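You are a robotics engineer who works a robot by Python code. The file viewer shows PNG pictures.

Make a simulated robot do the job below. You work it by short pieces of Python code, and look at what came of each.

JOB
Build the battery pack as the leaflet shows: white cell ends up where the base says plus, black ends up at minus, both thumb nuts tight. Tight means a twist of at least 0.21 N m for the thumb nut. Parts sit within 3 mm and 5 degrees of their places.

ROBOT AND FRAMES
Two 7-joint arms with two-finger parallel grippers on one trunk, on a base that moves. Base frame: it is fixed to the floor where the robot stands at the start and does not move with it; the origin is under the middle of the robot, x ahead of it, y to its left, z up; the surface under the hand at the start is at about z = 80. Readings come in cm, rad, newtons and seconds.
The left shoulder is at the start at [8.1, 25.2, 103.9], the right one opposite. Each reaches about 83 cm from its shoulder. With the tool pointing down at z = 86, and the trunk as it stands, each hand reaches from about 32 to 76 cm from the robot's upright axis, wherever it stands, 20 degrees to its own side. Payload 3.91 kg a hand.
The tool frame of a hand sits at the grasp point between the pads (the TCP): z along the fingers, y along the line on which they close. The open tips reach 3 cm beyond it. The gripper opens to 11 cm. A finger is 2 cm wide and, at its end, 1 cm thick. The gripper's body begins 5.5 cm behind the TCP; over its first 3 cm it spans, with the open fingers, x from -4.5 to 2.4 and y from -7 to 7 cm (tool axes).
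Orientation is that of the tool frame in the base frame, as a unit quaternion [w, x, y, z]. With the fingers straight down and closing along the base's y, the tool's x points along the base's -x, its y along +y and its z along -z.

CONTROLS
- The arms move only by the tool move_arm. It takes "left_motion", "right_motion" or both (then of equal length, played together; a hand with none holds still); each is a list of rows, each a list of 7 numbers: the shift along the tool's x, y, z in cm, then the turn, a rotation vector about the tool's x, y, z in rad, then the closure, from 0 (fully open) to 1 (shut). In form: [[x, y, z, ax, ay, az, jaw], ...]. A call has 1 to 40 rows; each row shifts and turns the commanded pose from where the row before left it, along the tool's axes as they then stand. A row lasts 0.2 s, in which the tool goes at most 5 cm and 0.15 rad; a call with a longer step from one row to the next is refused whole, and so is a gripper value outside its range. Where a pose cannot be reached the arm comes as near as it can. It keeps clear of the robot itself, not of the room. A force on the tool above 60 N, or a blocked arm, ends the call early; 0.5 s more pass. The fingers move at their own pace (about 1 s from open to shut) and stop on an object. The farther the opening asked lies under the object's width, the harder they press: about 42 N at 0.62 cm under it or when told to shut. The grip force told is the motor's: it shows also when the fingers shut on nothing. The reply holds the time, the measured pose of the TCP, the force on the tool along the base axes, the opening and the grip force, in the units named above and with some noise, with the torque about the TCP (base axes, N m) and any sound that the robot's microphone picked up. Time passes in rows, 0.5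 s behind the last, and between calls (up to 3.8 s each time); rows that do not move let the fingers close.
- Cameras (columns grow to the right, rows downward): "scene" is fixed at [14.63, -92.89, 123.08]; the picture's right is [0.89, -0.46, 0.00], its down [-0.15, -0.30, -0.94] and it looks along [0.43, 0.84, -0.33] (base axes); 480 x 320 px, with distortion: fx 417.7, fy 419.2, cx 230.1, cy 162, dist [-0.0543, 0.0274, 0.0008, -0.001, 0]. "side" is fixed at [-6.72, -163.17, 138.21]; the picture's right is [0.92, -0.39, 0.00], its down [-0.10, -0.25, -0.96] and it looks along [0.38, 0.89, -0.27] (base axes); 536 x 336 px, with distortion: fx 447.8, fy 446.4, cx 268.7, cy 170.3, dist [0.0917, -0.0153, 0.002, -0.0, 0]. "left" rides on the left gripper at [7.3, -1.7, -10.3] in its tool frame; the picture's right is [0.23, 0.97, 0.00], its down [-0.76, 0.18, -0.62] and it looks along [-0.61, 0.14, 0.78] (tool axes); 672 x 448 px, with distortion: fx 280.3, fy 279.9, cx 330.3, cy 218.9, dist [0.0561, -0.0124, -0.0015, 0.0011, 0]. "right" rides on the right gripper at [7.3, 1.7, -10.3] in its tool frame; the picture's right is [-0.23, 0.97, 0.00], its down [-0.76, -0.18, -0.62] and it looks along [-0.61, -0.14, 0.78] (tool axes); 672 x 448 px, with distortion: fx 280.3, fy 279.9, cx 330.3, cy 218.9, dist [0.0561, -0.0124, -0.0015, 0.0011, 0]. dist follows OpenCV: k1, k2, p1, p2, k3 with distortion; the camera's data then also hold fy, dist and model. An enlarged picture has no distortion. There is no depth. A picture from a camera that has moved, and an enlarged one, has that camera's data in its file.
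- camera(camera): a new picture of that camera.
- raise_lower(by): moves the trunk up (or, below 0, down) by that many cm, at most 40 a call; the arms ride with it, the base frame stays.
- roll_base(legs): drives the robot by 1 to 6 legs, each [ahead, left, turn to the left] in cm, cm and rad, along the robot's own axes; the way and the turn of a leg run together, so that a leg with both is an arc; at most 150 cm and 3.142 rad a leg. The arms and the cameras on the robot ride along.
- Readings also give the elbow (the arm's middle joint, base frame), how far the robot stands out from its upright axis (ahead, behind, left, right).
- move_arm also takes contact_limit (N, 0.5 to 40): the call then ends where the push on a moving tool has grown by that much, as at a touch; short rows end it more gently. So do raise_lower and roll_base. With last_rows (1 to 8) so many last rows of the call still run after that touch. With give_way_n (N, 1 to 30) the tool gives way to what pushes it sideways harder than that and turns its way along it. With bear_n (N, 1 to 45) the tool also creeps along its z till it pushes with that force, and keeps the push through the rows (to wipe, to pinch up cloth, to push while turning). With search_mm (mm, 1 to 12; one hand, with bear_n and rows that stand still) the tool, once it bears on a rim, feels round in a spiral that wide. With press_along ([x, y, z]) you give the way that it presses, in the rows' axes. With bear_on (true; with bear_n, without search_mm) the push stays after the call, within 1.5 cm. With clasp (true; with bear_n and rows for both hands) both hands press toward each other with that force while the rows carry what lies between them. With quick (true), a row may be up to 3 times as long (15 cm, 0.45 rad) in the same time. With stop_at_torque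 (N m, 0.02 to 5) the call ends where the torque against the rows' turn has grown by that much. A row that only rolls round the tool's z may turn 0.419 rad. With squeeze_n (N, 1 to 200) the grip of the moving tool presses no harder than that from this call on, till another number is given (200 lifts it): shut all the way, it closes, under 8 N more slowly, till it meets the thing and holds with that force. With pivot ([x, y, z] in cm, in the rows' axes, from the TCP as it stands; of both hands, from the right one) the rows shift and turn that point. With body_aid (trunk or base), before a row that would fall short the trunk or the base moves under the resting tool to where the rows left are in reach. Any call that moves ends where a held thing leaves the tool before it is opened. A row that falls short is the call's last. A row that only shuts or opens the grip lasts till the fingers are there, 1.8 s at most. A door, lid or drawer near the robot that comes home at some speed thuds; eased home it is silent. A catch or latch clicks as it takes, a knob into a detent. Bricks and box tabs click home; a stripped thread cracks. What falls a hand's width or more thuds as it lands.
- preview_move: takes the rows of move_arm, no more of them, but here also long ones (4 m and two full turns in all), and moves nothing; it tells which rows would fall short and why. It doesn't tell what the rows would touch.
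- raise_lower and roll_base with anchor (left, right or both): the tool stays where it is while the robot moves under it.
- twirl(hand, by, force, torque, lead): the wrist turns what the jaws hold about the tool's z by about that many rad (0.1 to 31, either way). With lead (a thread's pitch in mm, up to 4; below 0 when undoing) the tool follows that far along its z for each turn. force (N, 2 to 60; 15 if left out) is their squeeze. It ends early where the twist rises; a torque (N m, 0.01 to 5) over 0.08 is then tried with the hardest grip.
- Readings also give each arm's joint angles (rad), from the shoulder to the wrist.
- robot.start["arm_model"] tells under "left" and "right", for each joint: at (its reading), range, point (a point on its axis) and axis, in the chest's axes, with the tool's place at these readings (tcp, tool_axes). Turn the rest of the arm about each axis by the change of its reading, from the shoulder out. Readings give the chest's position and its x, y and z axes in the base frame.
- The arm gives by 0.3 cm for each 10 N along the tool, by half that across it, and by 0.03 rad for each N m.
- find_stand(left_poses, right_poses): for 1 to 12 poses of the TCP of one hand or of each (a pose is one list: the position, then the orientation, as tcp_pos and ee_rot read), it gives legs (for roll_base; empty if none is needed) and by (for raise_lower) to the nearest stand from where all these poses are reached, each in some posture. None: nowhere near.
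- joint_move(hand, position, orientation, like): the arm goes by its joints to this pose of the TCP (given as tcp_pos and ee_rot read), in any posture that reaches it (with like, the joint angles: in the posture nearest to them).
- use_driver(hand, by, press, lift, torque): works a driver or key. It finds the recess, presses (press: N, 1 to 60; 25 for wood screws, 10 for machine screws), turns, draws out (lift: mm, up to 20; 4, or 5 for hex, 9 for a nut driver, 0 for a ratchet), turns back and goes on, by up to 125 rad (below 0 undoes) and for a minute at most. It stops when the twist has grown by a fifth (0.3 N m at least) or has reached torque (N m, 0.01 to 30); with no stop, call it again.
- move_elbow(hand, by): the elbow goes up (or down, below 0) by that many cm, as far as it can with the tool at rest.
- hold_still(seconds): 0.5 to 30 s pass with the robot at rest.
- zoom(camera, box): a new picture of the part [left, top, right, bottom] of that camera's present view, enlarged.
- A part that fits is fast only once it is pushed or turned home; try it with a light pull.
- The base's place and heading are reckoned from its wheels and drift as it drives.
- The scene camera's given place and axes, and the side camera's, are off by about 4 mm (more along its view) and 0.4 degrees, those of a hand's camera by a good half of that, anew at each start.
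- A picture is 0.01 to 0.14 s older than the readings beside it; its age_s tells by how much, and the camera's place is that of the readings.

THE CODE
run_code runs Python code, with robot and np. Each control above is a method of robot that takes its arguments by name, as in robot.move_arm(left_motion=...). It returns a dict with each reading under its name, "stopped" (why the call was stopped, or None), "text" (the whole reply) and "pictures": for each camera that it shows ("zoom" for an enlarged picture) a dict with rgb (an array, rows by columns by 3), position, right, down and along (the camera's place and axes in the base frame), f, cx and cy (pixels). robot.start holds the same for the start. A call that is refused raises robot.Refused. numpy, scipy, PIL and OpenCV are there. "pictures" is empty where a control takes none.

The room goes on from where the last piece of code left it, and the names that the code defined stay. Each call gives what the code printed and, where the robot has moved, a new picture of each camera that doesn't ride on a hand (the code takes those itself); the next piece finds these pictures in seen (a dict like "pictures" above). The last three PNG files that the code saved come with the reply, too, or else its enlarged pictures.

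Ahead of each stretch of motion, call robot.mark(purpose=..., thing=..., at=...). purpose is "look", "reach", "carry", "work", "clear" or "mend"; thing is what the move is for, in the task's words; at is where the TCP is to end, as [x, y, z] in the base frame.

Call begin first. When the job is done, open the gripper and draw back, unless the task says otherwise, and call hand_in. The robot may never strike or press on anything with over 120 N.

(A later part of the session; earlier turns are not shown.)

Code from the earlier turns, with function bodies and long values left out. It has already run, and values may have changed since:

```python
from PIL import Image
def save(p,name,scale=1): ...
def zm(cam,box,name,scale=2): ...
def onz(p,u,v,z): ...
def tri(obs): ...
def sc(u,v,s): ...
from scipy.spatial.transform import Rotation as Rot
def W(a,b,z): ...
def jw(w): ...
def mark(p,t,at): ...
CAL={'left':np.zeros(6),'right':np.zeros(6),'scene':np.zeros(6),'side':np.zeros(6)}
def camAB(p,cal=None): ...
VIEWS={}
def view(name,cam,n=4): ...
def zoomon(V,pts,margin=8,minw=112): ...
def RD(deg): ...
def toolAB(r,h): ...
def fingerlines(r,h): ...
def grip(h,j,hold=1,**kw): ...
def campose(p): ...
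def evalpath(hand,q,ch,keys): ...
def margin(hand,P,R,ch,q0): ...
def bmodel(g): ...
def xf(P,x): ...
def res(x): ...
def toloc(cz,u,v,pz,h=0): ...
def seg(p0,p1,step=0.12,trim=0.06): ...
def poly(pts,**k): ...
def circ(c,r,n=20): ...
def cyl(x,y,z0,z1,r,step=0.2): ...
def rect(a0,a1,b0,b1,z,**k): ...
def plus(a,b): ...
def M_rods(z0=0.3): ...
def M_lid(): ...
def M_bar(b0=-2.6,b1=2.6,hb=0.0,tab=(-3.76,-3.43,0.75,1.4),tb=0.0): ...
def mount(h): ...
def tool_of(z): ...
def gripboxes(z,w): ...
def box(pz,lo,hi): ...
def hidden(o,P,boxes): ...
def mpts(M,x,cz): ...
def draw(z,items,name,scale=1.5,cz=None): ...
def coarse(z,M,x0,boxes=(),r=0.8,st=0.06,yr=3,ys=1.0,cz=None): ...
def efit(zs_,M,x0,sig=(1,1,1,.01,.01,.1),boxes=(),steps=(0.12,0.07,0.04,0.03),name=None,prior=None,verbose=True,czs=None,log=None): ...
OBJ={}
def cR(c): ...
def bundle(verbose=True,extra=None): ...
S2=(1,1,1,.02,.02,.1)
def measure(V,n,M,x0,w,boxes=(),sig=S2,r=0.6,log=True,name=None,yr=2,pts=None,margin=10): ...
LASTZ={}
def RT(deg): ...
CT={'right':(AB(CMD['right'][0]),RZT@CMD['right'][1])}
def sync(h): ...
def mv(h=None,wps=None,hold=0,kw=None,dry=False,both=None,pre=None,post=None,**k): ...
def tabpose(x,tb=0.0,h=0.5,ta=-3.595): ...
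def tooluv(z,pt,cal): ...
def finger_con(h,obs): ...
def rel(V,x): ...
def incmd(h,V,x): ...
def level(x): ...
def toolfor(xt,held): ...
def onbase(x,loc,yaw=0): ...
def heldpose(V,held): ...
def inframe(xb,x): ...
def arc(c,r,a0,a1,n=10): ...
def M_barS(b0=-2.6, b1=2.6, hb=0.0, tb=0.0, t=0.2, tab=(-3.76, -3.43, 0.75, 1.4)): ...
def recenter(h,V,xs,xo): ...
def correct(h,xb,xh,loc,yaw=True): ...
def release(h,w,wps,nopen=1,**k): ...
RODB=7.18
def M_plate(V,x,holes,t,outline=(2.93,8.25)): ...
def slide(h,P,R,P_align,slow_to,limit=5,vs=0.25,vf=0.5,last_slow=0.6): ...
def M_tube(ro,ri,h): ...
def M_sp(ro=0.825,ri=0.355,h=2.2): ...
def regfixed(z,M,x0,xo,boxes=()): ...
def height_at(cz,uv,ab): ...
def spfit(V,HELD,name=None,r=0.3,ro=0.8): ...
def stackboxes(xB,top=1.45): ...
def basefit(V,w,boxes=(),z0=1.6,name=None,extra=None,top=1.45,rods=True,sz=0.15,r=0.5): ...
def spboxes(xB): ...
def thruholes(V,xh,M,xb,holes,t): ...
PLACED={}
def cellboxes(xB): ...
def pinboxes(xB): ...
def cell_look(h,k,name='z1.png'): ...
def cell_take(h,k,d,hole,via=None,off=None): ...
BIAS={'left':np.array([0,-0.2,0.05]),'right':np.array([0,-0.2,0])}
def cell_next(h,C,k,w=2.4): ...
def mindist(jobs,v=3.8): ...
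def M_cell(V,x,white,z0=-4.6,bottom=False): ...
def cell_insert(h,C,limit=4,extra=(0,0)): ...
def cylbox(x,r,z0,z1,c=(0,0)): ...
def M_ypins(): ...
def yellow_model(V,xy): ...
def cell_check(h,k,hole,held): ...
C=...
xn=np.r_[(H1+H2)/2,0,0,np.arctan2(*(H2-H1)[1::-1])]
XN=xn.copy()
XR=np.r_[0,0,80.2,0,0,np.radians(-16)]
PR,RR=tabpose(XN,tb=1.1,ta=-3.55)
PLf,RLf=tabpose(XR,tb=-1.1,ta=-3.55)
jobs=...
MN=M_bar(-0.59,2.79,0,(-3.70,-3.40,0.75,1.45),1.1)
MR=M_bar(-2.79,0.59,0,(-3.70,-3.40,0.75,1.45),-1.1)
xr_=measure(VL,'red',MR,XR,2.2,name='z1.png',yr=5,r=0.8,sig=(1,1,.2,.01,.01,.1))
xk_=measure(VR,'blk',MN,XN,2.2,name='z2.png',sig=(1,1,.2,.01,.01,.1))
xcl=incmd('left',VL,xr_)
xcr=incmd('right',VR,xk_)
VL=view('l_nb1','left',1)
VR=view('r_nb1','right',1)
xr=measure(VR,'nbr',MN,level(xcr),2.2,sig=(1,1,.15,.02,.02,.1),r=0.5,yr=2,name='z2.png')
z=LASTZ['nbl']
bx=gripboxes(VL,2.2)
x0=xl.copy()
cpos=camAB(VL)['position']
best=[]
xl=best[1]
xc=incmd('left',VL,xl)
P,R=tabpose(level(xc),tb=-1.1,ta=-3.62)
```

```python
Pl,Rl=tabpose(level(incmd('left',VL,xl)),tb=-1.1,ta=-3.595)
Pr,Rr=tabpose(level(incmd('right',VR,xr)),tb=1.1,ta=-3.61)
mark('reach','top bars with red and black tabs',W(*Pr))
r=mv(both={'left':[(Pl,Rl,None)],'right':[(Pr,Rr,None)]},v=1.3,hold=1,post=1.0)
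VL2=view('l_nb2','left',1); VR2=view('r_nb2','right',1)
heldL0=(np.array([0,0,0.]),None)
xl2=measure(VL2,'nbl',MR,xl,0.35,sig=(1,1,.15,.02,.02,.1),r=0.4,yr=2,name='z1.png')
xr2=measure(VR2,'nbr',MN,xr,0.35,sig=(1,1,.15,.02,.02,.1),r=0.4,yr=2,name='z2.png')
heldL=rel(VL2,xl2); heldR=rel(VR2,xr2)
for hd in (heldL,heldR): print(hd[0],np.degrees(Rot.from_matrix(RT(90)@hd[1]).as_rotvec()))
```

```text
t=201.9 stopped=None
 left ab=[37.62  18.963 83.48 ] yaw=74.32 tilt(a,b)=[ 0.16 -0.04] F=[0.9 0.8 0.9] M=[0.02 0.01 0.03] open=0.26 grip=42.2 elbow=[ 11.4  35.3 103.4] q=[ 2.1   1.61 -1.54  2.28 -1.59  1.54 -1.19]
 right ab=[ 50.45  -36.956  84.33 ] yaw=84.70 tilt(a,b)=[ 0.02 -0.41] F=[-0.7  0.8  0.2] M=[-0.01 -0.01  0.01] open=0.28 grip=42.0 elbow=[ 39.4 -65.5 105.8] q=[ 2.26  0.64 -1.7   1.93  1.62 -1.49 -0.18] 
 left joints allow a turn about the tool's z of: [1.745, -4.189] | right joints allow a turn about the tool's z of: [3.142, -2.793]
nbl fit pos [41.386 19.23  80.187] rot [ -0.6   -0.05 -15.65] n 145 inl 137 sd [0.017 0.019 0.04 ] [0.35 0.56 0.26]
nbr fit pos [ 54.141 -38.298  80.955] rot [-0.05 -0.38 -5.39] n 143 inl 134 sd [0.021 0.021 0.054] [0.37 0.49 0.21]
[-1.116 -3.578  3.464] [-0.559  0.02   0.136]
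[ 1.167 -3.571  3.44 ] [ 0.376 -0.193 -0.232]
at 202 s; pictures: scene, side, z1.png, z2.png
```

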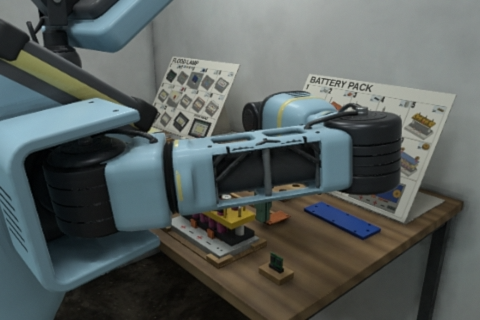

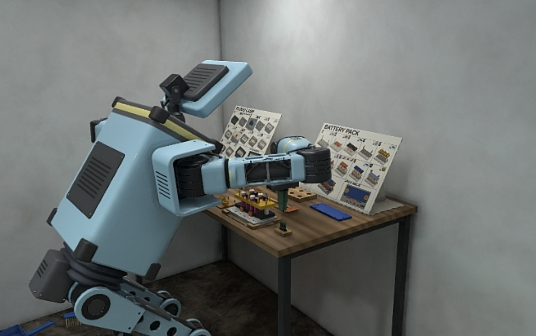

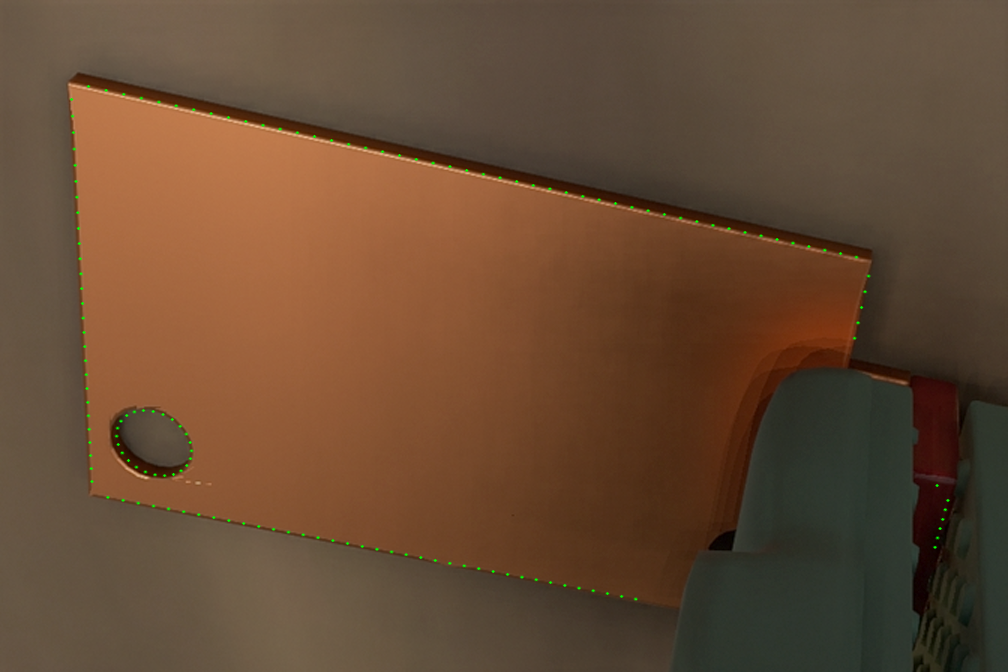

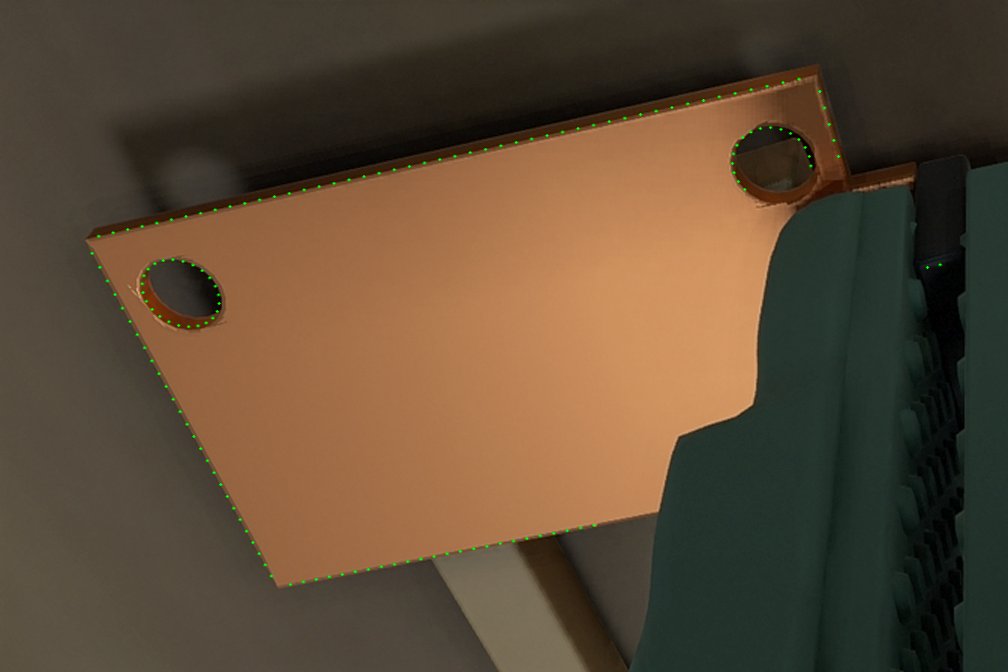

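```python
xB=OBJ['base']
heldR=(heldR[0],RT(90).T@Rot.from_euler('z',np.radians(-0.2)).as_matrix()); heldL=(heldL[0],RT(90).T@Rot.from_euler('z',np.radians(0.1)).as_matrix())
PhR,RhR=toolfor(onbase(xB,(0,-5.8,8.1)),heldR); PhR=PhR+BIAS['right']
PhL,RhL=toolfor(onbase(xB,(0,5.8,8.1)),heldL); PhL=PhL+BIAS['left']
print(PhR,PhL)
Pr=CT['right'][0]; Pl=CT['left'][0]
jobs={'right':[(Pr+[0,0,5],None,None),((48.0,-37.2,95.3),RhR,None),(PhR+[1.0,0.2,1.8],None,None),(PhR,None,None)],
      'left':[(Pl+[0.3,0,7],None,None),((41,9,97),RhL,None),((42,-9,96.5),None,None)]}
print(mindist(jobs)); mv(both=jobs,v=3.6,dry=True)
```

```text
[ 37.168 -37.906  93.487] [ 37.267 -28.77   93.261]
[57.0, 57.0, 57.0, 56.0, 53.0, 50.0, 47.0, 43.0, 39.0, 36.0, 33.0, 30.0, 29.0]
12 every row is in reach
at 202 s; pictures: scene, side
```

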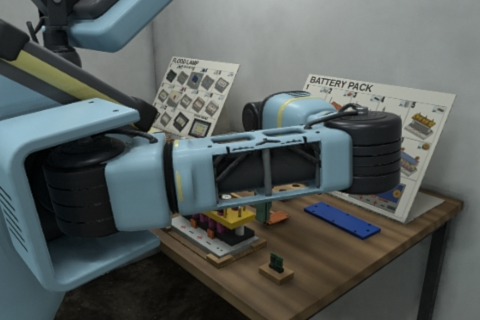

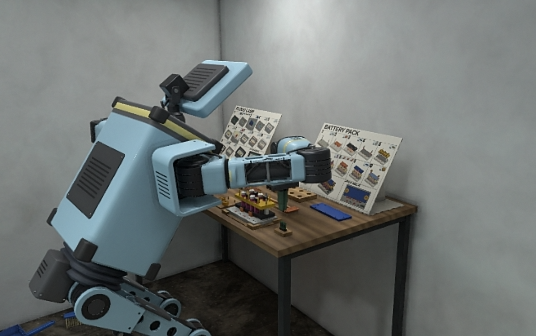

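```python
mark('carry','top bar with black tab',W(*PhR))
r=mv(both=jobs,v=3.6,hold=1)
V=view('r_nb3','right',1)
xh=measure(V,'held',MN,heldpose(V,heldR),0.35,sig=(.3,.3,.08,.02,.02,.05),r=0.3,yr=1,name='z1.png')
print(rel(V,xh)[0])
Image.fromarray(V['rgb']).save('z3.png')
print(PLACED)
```

```text
t=204.8 stopped=None
 right ab=[ 37.094 -38.039  93.54 ] yaw=89.59 tilt(a,b)=[-0.13 -0.39] F=[-0.2 -0.6  0.4] M=[ 0.01 -0.04  0.02] open=0.28 grip=41.8 elbow=[ 36.2 -68.8 111.5] q=[ 2.44  0.76 -1.54  2.37  1.88 -1.59  0.07]
 left ab=[41.965 -9.114 96.77 ] yaw=89.18 tilt(a,b)=[0.09 0.07] F=[ 0.9 -0.8 -0.4] M=[-0.02  0.06  0.  ] open=0.25 grip=42.0 elbow=[ 36.7  21.1 111.3] q=[ 2.41  0.68 -1.45  2.15 -1.25  1.69 -0.09] 
 left joints allow a turn about the tool's z of: [2.967, -3.316] | right joints allow a turn about the tool's z of: [2.967, -3.142]
held fit pos [ 40.649 -39.025  90.123] rot [-0.71 -0.46 -0.92] n 137 inl 128 sd [0.02  0.022 0.053] [0.38 0.45 0.21]
[ 1.129 -3.543  3.49 ]
{(-1.7, 4.2): 'F0w', (1.7, 4.2): 'B1w', (-1.7, -1.4): 'F3w', (1.7, -1.4): 'B2w', (-1.7, -4.2): 'F2k', (1.7, -4.2): 'B3k', (-1.7, 1.4): 'F1k', (1.7, 1.4): 'B0k'}
at 205 s; pictures: scene, side, z1.png, z3.png
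```

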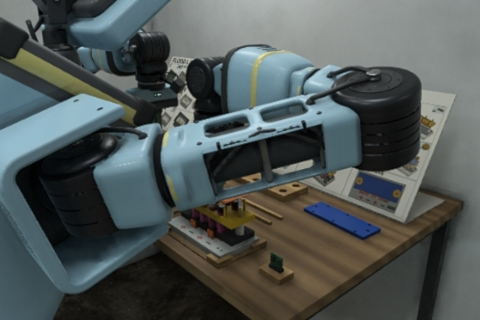

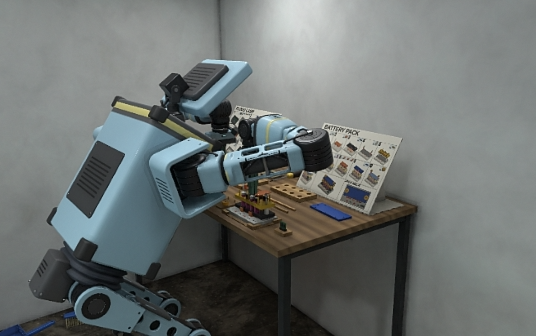

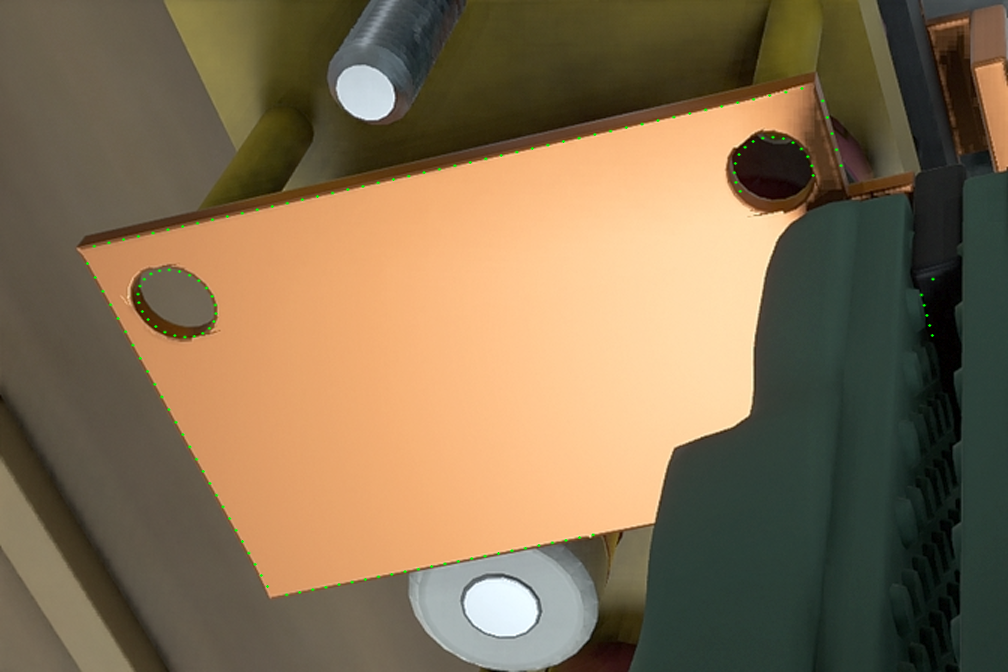

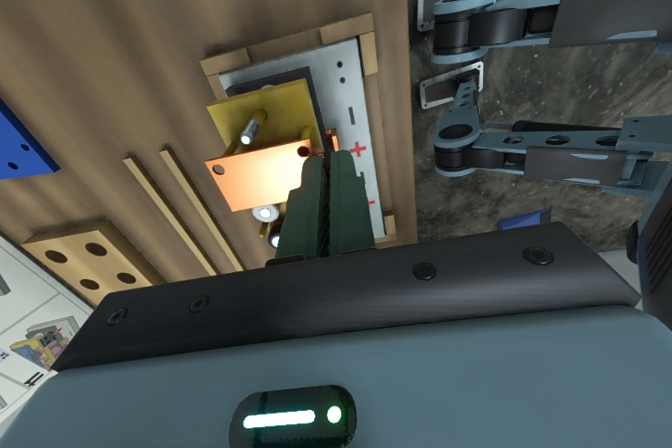

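```python
def M_ytop():
    return np.vstack([rect(-2.93,2.93,-8.25,8.25,0,step=0.15),M_ypins()])
def barbox(x,b0,b1,tb): return [box(x,(-2.95,b0-.07,-0.27),(2.95,b1+.07,0.07)),box(x,(-3.85,tb-.82,-0.27),(-2.8,tb+.82,1.5))]
def yfit(V,w,extra,name='z2.png',r=0.3,M=None):
    xB=OBJ['base']; x0=onbase(xB,(0,0,5.0))
    bx=list(extra)+cellboxes(xB)+[box(xB,(-.38,b-.38,5),(.38,b+.38,8.9)) for b in (RODB,-RODB)]
    return measure(V,'yel',M_ytop() if M is None else M,x0,w,boxes=bx,sig=(1,1,.15,.002,.002,.01),r=r,yr=0,name=name)
bb=barbox(xh,-0.59,2.79,1.1)
xy=yfit(V,0.35,bb)
xb=basefit(V,0.35,boxes=bb+cellboxes(xB),z0=5.2,top=5.05,name='z3.png')
print('held in yellow',inframe(xy,xh),'held in base',inframe(xb,xh),'yel in base',inframe(xb,xy))
```

```text
yel fit pos [ 40.614 -33.453  86.698] rot [ 0.01  0.01 -0.57] n 135 inl 97 sd [0.018 0.012 0.056] [0.11 0.11 0.13]
base fit pos [ 40.758 -33.294  81.837] rot [ 0.02  0.03 -0.68] n 98 inl 76 sd [0.011 0.019 0.054] [0.11 0.11 0.16]
held in yellow (array([ 0.089, -5.571,  3.426]), array([-0.719, -0.478, -0.355])) held in base (array([-0.046, -5.728,  8.288]), array([-0.728, -0.498, -0.243])) yel in base (array([-0.145, -0.158,  4.861]), array([-0.01 , -0.019,  0.112]))
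at 205 s; pictures: z2.png, z3.png
```

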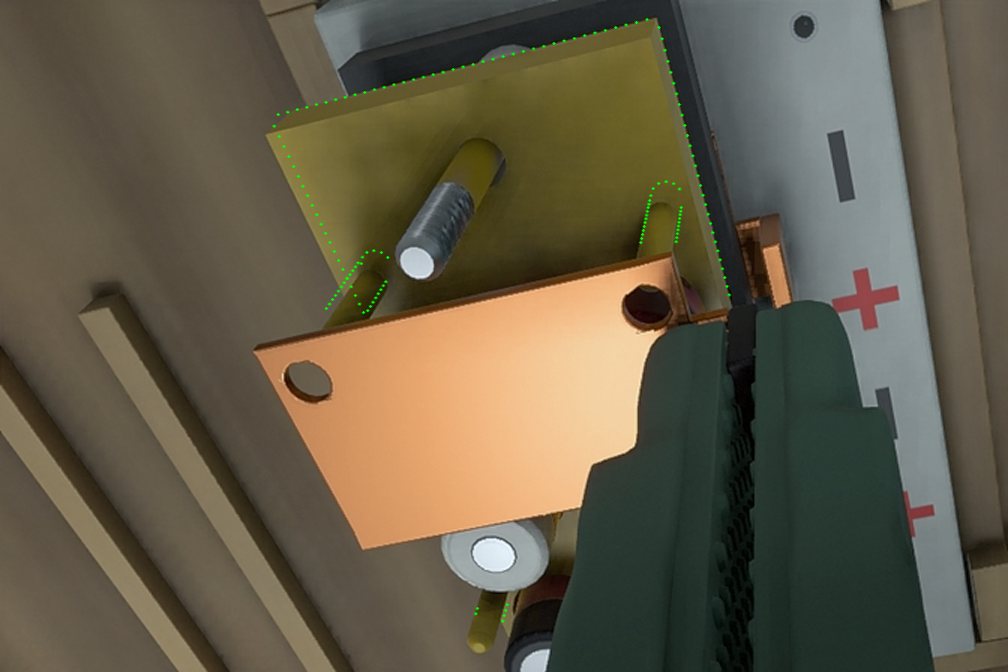

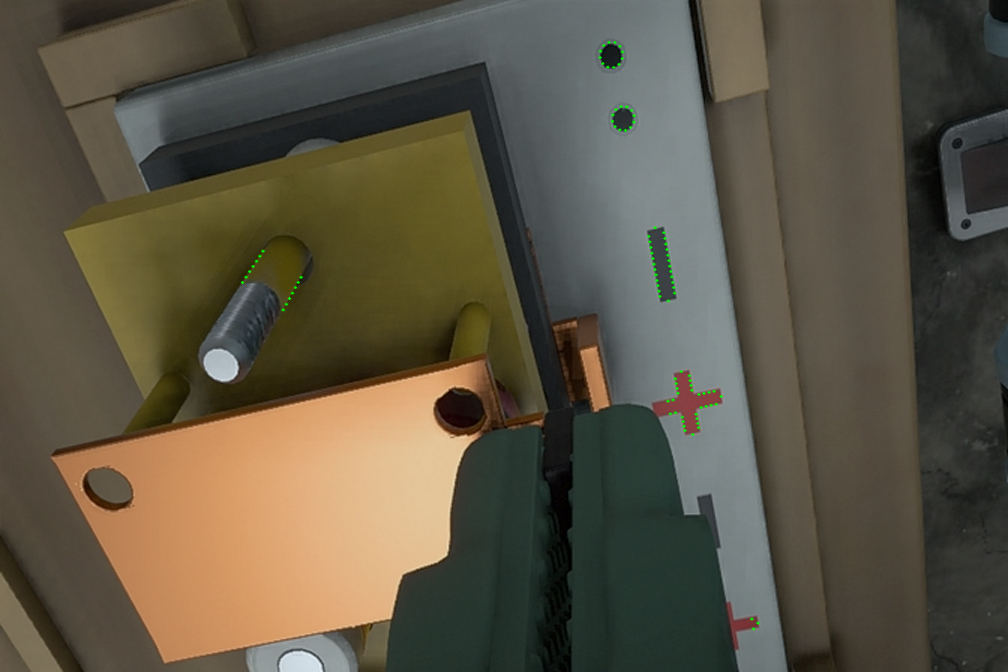

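```python
def M_yfull(V,x):
    o=Rot.from_rotvec(x[3:6]).inv().apply(camAB(V)['position']-x[:3]); L=[rect(-2.93,2.93,-8.25,8.25,0,step=0.15),M_ypins()]
    if o[0]<-3.3: L.append(seg((-2.93,-8.25,-1.2),(-2.93,8.25,-1.2),0.15))
    if o[0]>3.3: L.append(seg((2.93,-8.25,-1.2),(2.93,8.25,-1.2),0.15))
    if o[1]<-8.6: L.append(seg((-2.93,-8.25,-1.2),(2.93,-8.25,-1.2),0.15))
    if o[1]>8.6: L.append(seg((-2.93,8.25,-1.2),(2.93,8.25,-1.2),0.15))
    return np.vstack(L)
def yfit(V,w,extra,xb,name='z2.png',r=0.0,sz=.15):
    x0=onbase(xb,(0,0,5.0))
    bx=list(extra)+cellboxes(xb)+[box(xb,(-.38,b-.38,5),(.38,b+.38,8.9)) for b in (RODB,-RODB)]
    return measure(V,'yel',M_yfull(V,x0),x0,w,boxes=bx,sig=(1,1,sz,.002,.002,.01),r=r,yr=0,name=name)
xy=yfit(V,0.35,bb,xb)
print('held in yellow',inframe(xy,xh),'held in base',inframe(xb,xh),'yel in base',inframe(xb,xy))
z=zoomon(V,[onbase(xb,p)[:3] for p in [(-3,-8.3,5),(3,-8.3,5),(-3,-5,8.3),(3,-5,8.3)]])
draw(z,[(M_yfull(V,xy),xy,bb),(MN,xh,[])],'z1.png')
```

```text
yel fit pos [ 40.763 -33.258  86.818] rot [ 0.01  0.04 -0.67] n 206 inl 176 sd [0.012 0.007 0.033] [0.11 0.11 0.09]
held in yellow (array([-0.049, -5.768,  3.305]), array([-0.715, -0.504, -0.255])) held in base (array([-0.046, -5.728,  8.288]), array([-0.728, -0.498, -0.243])) yel in base (array([0.002, 0.039, 4.981]), array([-0.014,  0.006,  0.012]))
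at 205 s; pictures: z2.png, z1.png
```

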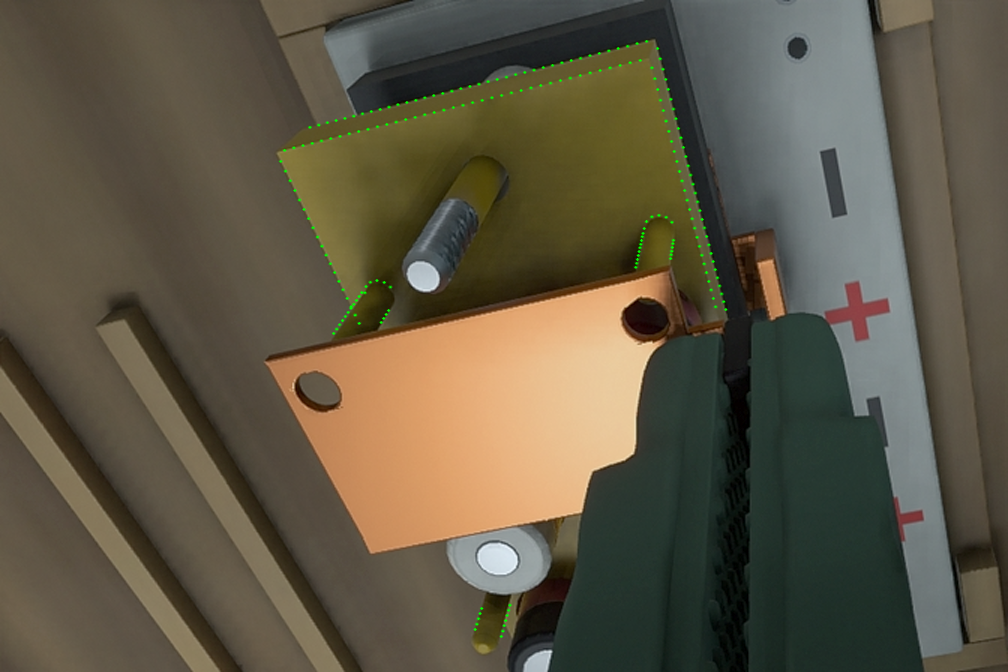

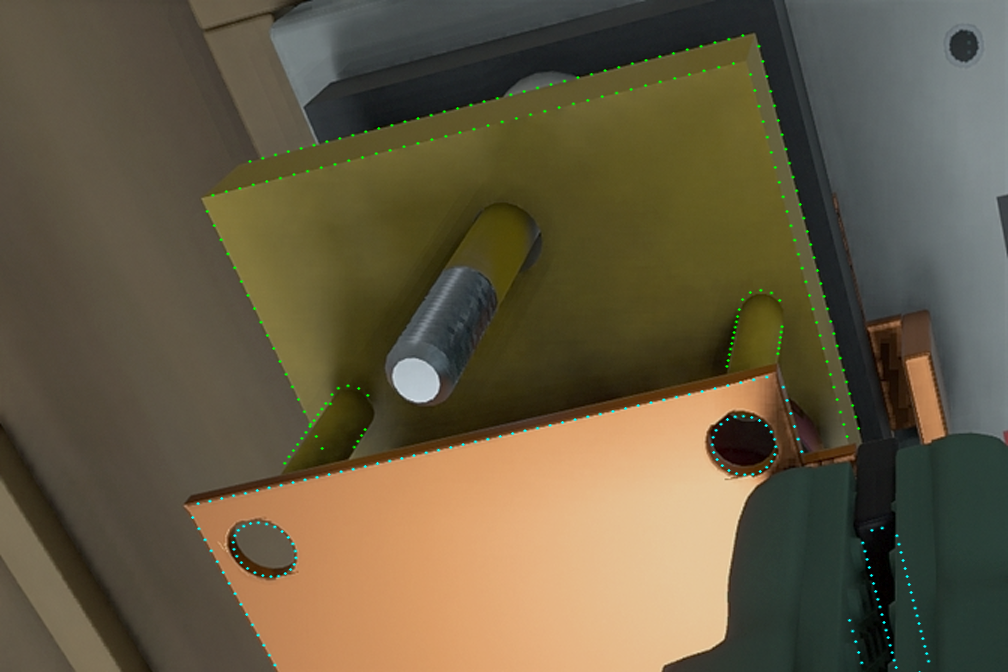

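```python
P,R=correct('right',xy,xh,(0,-5.8,2.05)); Pa=P.copy(); Pa[2]=CT['right'][0][2]-0.4
print(P-CT['right'][0])
mark('carry','top bar with black tab',W(*P))
r=slide('right',P,R,Pa,P[2],limit=3,vf=0.3)
V=view('r_nb4','right',1)
xh=measure(V,'held',MN,heldpose(V,heldR),0.35,sig=(.3,.3,.08,.02,.02,.05),r=0.3,yr=1,name='z1.png')
bb=barbox(xh,-0.59,2.79,1.1)
xb=basefit(V,0.35,boxes=bb+cellboxes(xB),z0=5.2,top=5.05)
xy=yfit(V,0.35,bb,xb)
print('held in yellow',inframe(xy,xh),rel(V,xh)[0])
```

```text
[ 0.043 -0.048 -1.255]
t=206.2 stopped=None
 right ab=[ 37.065 -37.94   92.23 ] yaw=89.59 tilt(a,b)=[-0.22 -0.46] F=[ 0.2 -0.5 -0.7] M=[-0.01  0.05  0.  ] open=0.28 grip=42.3 elbow=[ 36.6 -68.5 110.5] q=[ 2.42  0.76 -1.56  2.38  1.84 -1.57  0.08] 
 right joints allow a turn about the tool's z of: [2.967, -3.142]
held fit pos [ 40.595 -39.134  88.754] rot [-0.64 -0.01 -0.7 ] n 137 inl 131 sd [0.018 0.021 0.051] [0.38 0.48 0.21]
base fit pos [ 40.679 -33.416  81.78 ] rot [ 0.01  0.01 -0.58] n 96 inl 75 sd [0.011 0.019 0.052] [0.11 0.11 0.15]
yel fit pos [ 40.693 -33.396  86.736] rot [ 0.01  0.04 -0.62] n 164 inl 148 sd [0.013 0.007 0.034] [0.11 0.11 0.1 ]
held in yellow (array([-0.038, -5.738,  2.018]), array([-0.648, -0.058, -0.087])) [ 1.13  -3.556  3.491]
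at 206 s; pictures: scene, side, z1.png, z2.png
```

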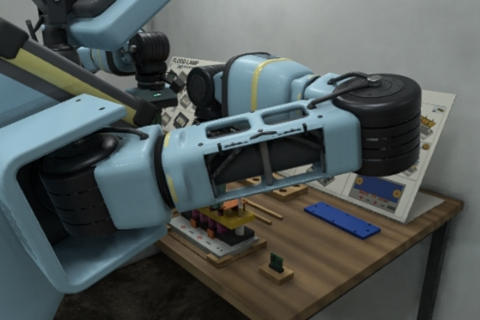

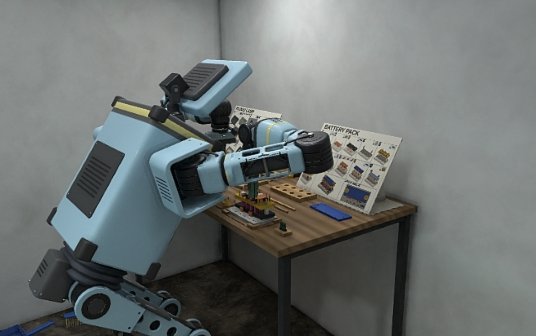

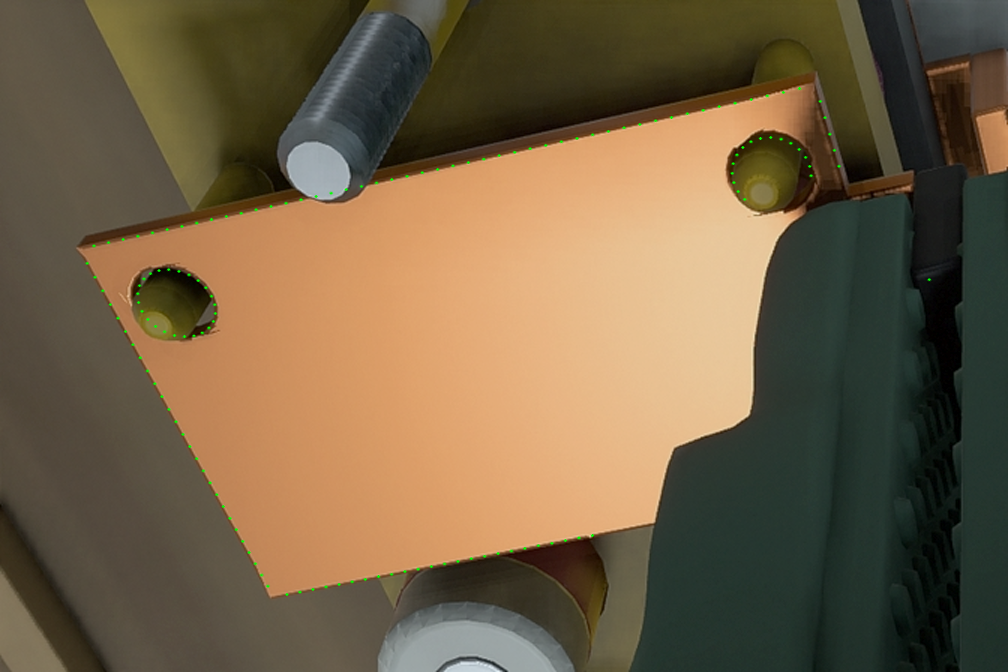

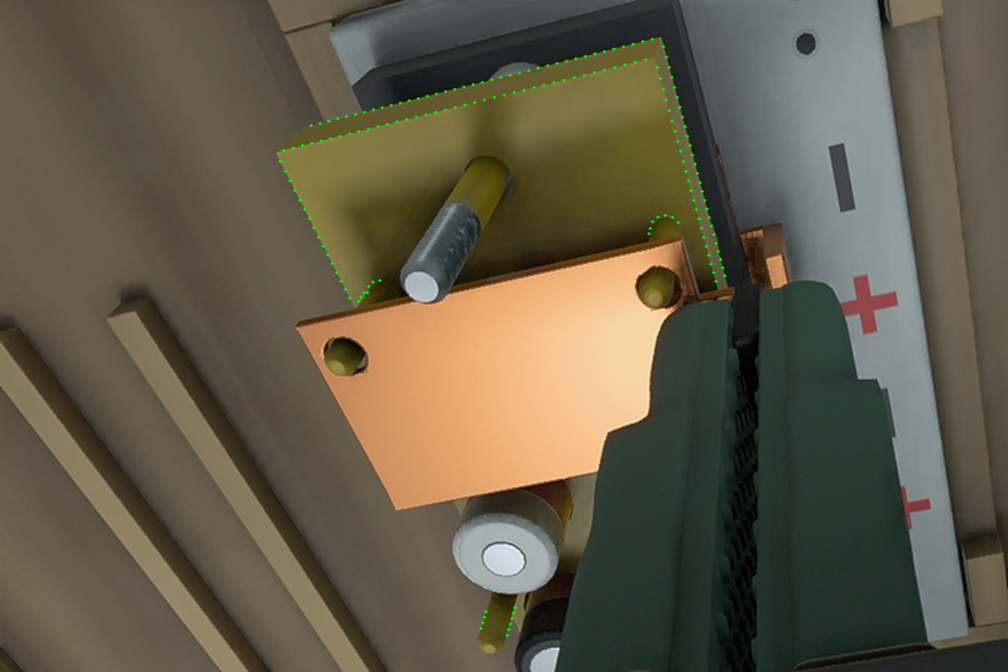

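```python
Vs=view('sc9','scene',2); Vd=view('sd9','side',2)
z=zm('scene',[280,60,480,260],'z1.png'); z2=zm('side',[280,110,430,240],'z2.png')
print([k for k in VIEWS])
```

```text
['Ly1', 'Ly2', 'Ly3', 'Ly4', 'R0', 'L0', 'R1', 'R2', 'R3', 'R4', 'R5', 'R6', 'R7', 'R8', 'R9', 'R10', 'R11', 'R12', 'R13', 'R14', 'R15', 'R16', 'R17', 'R18', 'L1', 'L2', 'R19', 'L3', 'R20', 'L4', 'L5', 'l_F0w', 'l_F0w_h', 'Lx', 'l_B1w', 'l_B1w_h', 'r_F3w', 'L6', 'r_F3w_h', 'Rx', 'r_B2w', 'r_B2w_h', 'r_F2k', 'r_F2k_h', 'r_B3k', 'r_B3k_h', 'l_F1k', 'l_F1k_h', 'l_B0k', 'l_B0k_h', 'L7', 'R21', 'l_nb1', 'r_nb1', 'l_nb2', 'r_nb2', 'r_nb3', 'r_nb4', 'sc9', 'sd9']
at 206 s; pictures: z1.png, z2.png
```

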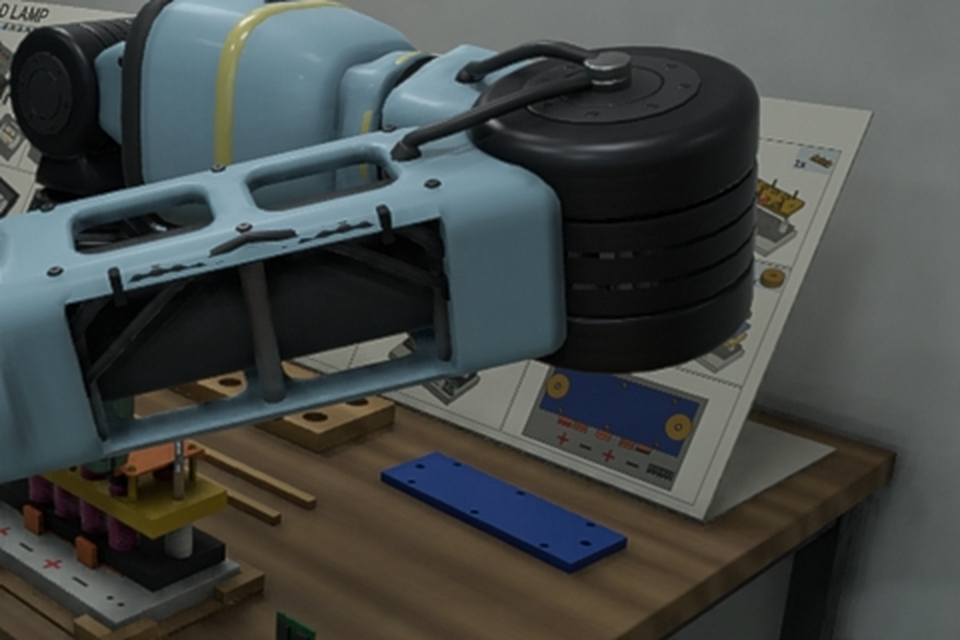

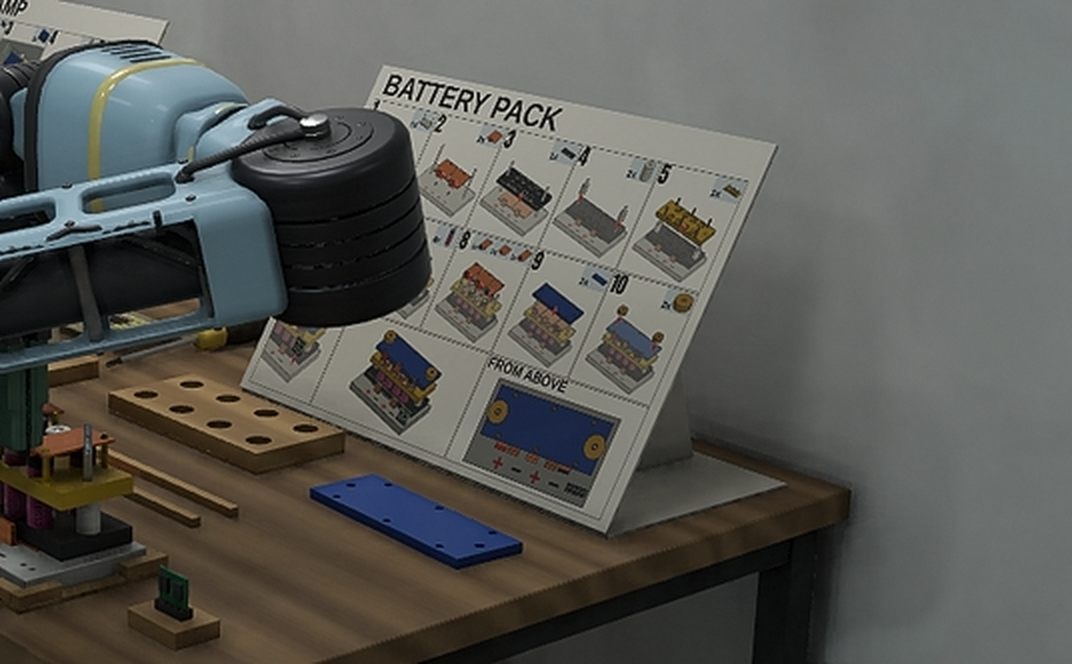

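```python
z['cam']='scene'; z2['cam']='side'
cs=camAB(z); cd=camAB(z2,cal=CAL.get('side',np.zeros(6)))
print('BR',onz(cs,*sc(704,521,2),80.0),onz(cd,*sc(607,535,2),80.0),'BL',onz(cd,*sc(241,387,2),80.0), 'mid',onz(cs,*sc(400,404,2),80.0))
print('TR',tri([(cs,*sc(873,111,2)),(cd,*sc(777,145,2))]))
print('lid corners',[onz(cs,*sc(u,v,2),80.75) for u,v in ((381,472),(437,452),(627,537),(571,560))])
```

```text
BR [ 74.845 -56.433  80.   ] [ 73.75  -56.727  80.   ] BL [ 74.909 -14.843  80.   ] mid [ 75.726 -29.38   80.   ]
TR (array([ 87.59 , -57.866, 106.675]), [0.256, 0.256])
lid corners [array([ 62.9  , -37.886,  80.75 ]), array([ 68.839, -38.382,  80.75 ]), array([ 67.38 , -54.882,  80.75 ]), array([ 61.878, -54.179,  80.75 ])]
at 206 s; pictures: none, as the robot has not moved
```

```python
P0=CT['right'][0].copy()
mark('clear','top bar with black tab',W(*(P0+[0,0,3])))
r=release('right',1.3,[(P0+[0,0,3.0],None,None)],v=2.0)
xL=OBJ['lid']; RL=Rot.from_rotvec(xL[3:]).as_matrix()
Plid=xL[:3]+RL@np.array([0,-2.35,0]); Plid[2]=87.0; Rlid=RL@RT(90)
jobs={'right':[((50,-45,97),Rlid,jw(5)),(Plid+[-1,0,5],None,jw(8)),(Plid,None,None)],
      'left':[((40.5,-16,96.5),RhL,None),(PhL+[0.3,0.0,2.4],None,None),(PhL,None,None)]}
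print(mindist(jobs)); mv(both=jobs,v=3.6,dry=True)
```

```text
t=207.4 stopped=None
 right ab=[ 37.088 -37.976  95.3  ] yaw=89.50 tilt(a,b)=[ 0.07 -0.09] F=[0.  0.6 0.7] M=[ 0.    0.01 -0.01] open=1.26 grip=0.0 elbow=[ 35.8 -68.9 112.1] q=[ 2.46  0.76 -1.5   2.36  1.93 -1.61  0.06] 
 right joints allow a turn about the tool's z of: [2.967, -3.142]
[29.0, 29.0, 28.0, 28.0, 28.0, 29.0, 29.0, 30.0, 32.0, 33.0, 34.0, 34.0]
12 every row is in reach
at 207 s; pictures: scene, side
```

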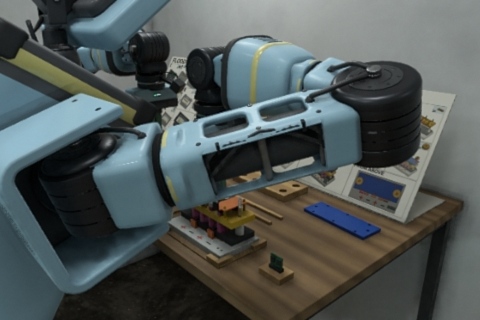

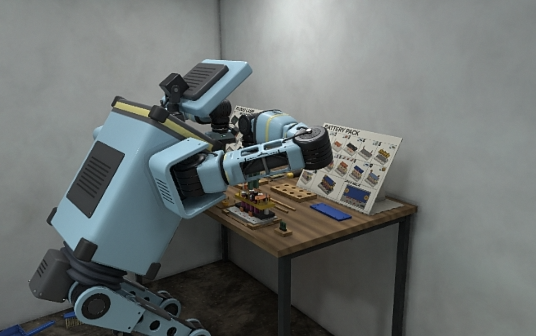

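```python
mark('carry','top bar with red tab',W(*PhL))
r=mv(both=jobs,v=3.6,hold=1)
V=view('l_nb3','left',1)
xh=measure(V,'held',MR,heldpose(V,heldL),0.35,sig=(.3,.3,.08,.02,.02,.05),r=0.3,yr=1,name='z1.png')
print(rel(V,xh)[0])
Image.fromarray(V['rgb']).save('z3.png')
```

```text
t=210.3 stopped=None
 right ab=[ 64.536 -49.024  87.06 ] yaw=85.03 tilt(a,b)=[ 0.04 -0.25] F=[-0.4 -0.8  0.2] M=[ 0.03 -0.01 -0.01] open=7.98 grip=0.0 elbow=[ 39.  -66.  105.8] q=[ 2.23  0.66 -1.64  1.35  1.63 -1.57 -0.79]
 left ab=[ 37.125 -28.748  93.53 ] yaw=89.18 tilt(a,b)=[0.09 0.07] F=[-0.2  0.   0. ] M=[-0.    0.04  0.02] open=0.25 grip=41.5 elbow=[ 42.3   1.5 112.4] q=[ 2.41  0.06 -1.52  1.91 -1.31  1.55  0.25] 
 left joints allow a turn about the tool's z of: [3.316, -2.967] | right joints allow a turn about the tool's z of: [3.84, -2.094]
held fit pos [ 40.774 -27.645  90.19 ] rot [-0.65 -0.25 -0.91] n 137 inl 133 sd [0.011 0.02  0.034] [0.35 0.54 0.26]
[-1.12  -3.586  3.479]
at 210 s; pictures: scene, side, z1.png, z3.png
```

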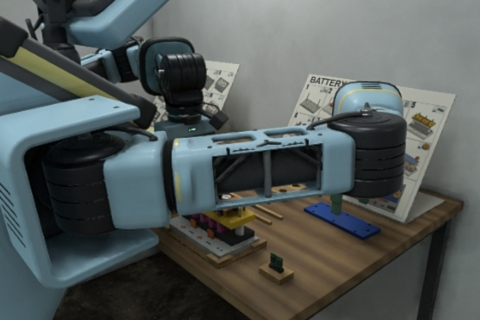

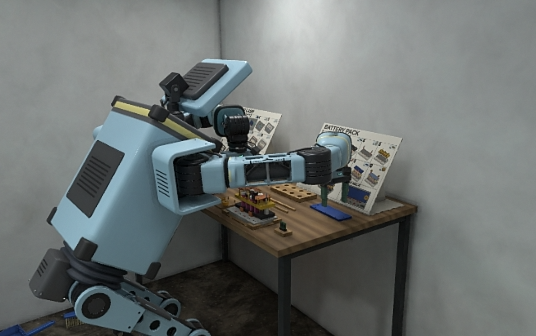

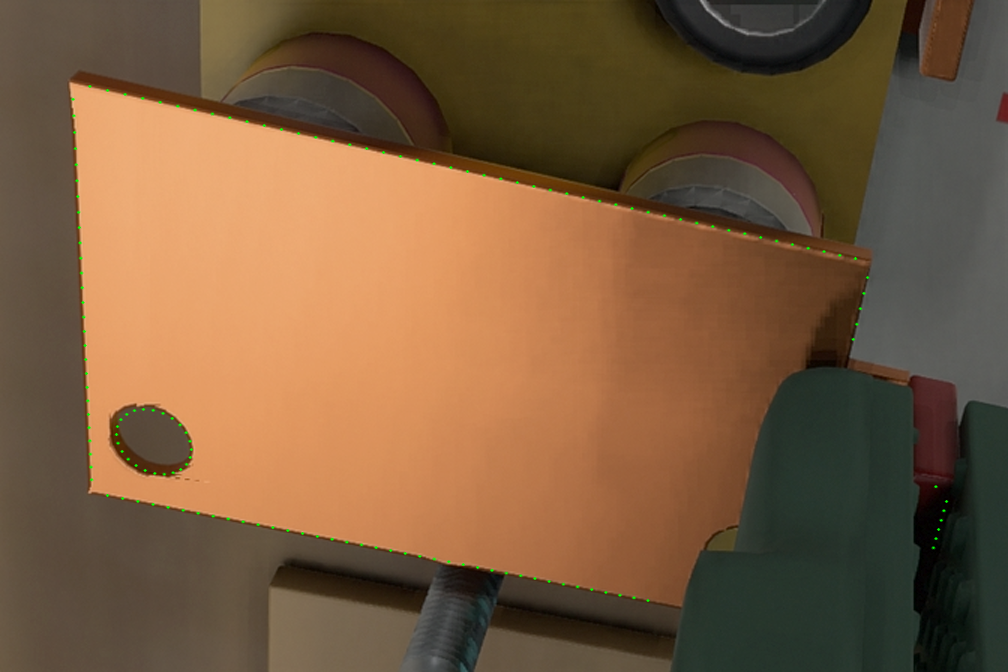

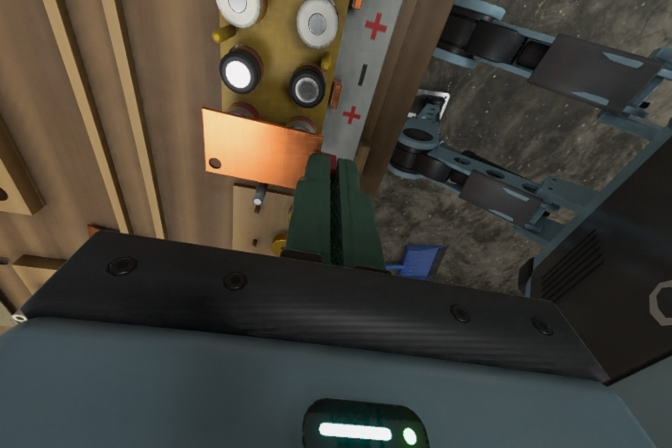

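```python
bb=barbox(xh,-2.79,0.59,-1.1)
xb=basefit(V,0.35,boxes=bb+cellboxes(xB),z0=5.2,top=5.05,name='z3.png')
xy=yfit(V,0.35,bb,xb,sz=0.05)
print('held in yellow',inframe(xy,xh),'held in base',inframe(xb,xh),'yel in base',inframe(xb,xy))
z=zoomon(V,[onbase(xb,p)[:3] for p in [(-1,7.18,6),(1,7.18,9)]])
Mrod=np.vstack([circ((0,RODB,8.84),0.2,20),cyl(0,RODB,6.9,8.7,0.3)])
draw(z,[(Mrod,xb,[])],'z1.png')
```

```text
base fit pos [ 40.697 -33.306  81.853] rot [ 0.    0.   -0.49] n 95 inl 80 sd [0.013 0.02  0.065] [0.11 0.11 0.16]
yel fit pos [ 40.719 -33.282  86.85 ] rot [ 0.01  0.01 -0.53] n 103 inl 100 sd [0.005 0.011 0.039] [0.11 0.11 0.17]
held in yellow (array([0.002, 5.638, 3.34 ]), array([-0.657, -0.269, -0.384])) held in base (array([0.028, 5.662, 8.337]), array([-0.654, -0.259, -0.42 ])) yel in base (array([0.021, 0.024, 4.997]), array([ 0.003,  0.01 , -0.036]))
at 210 s; pictures: z3.png, z2.png, z1.png
```

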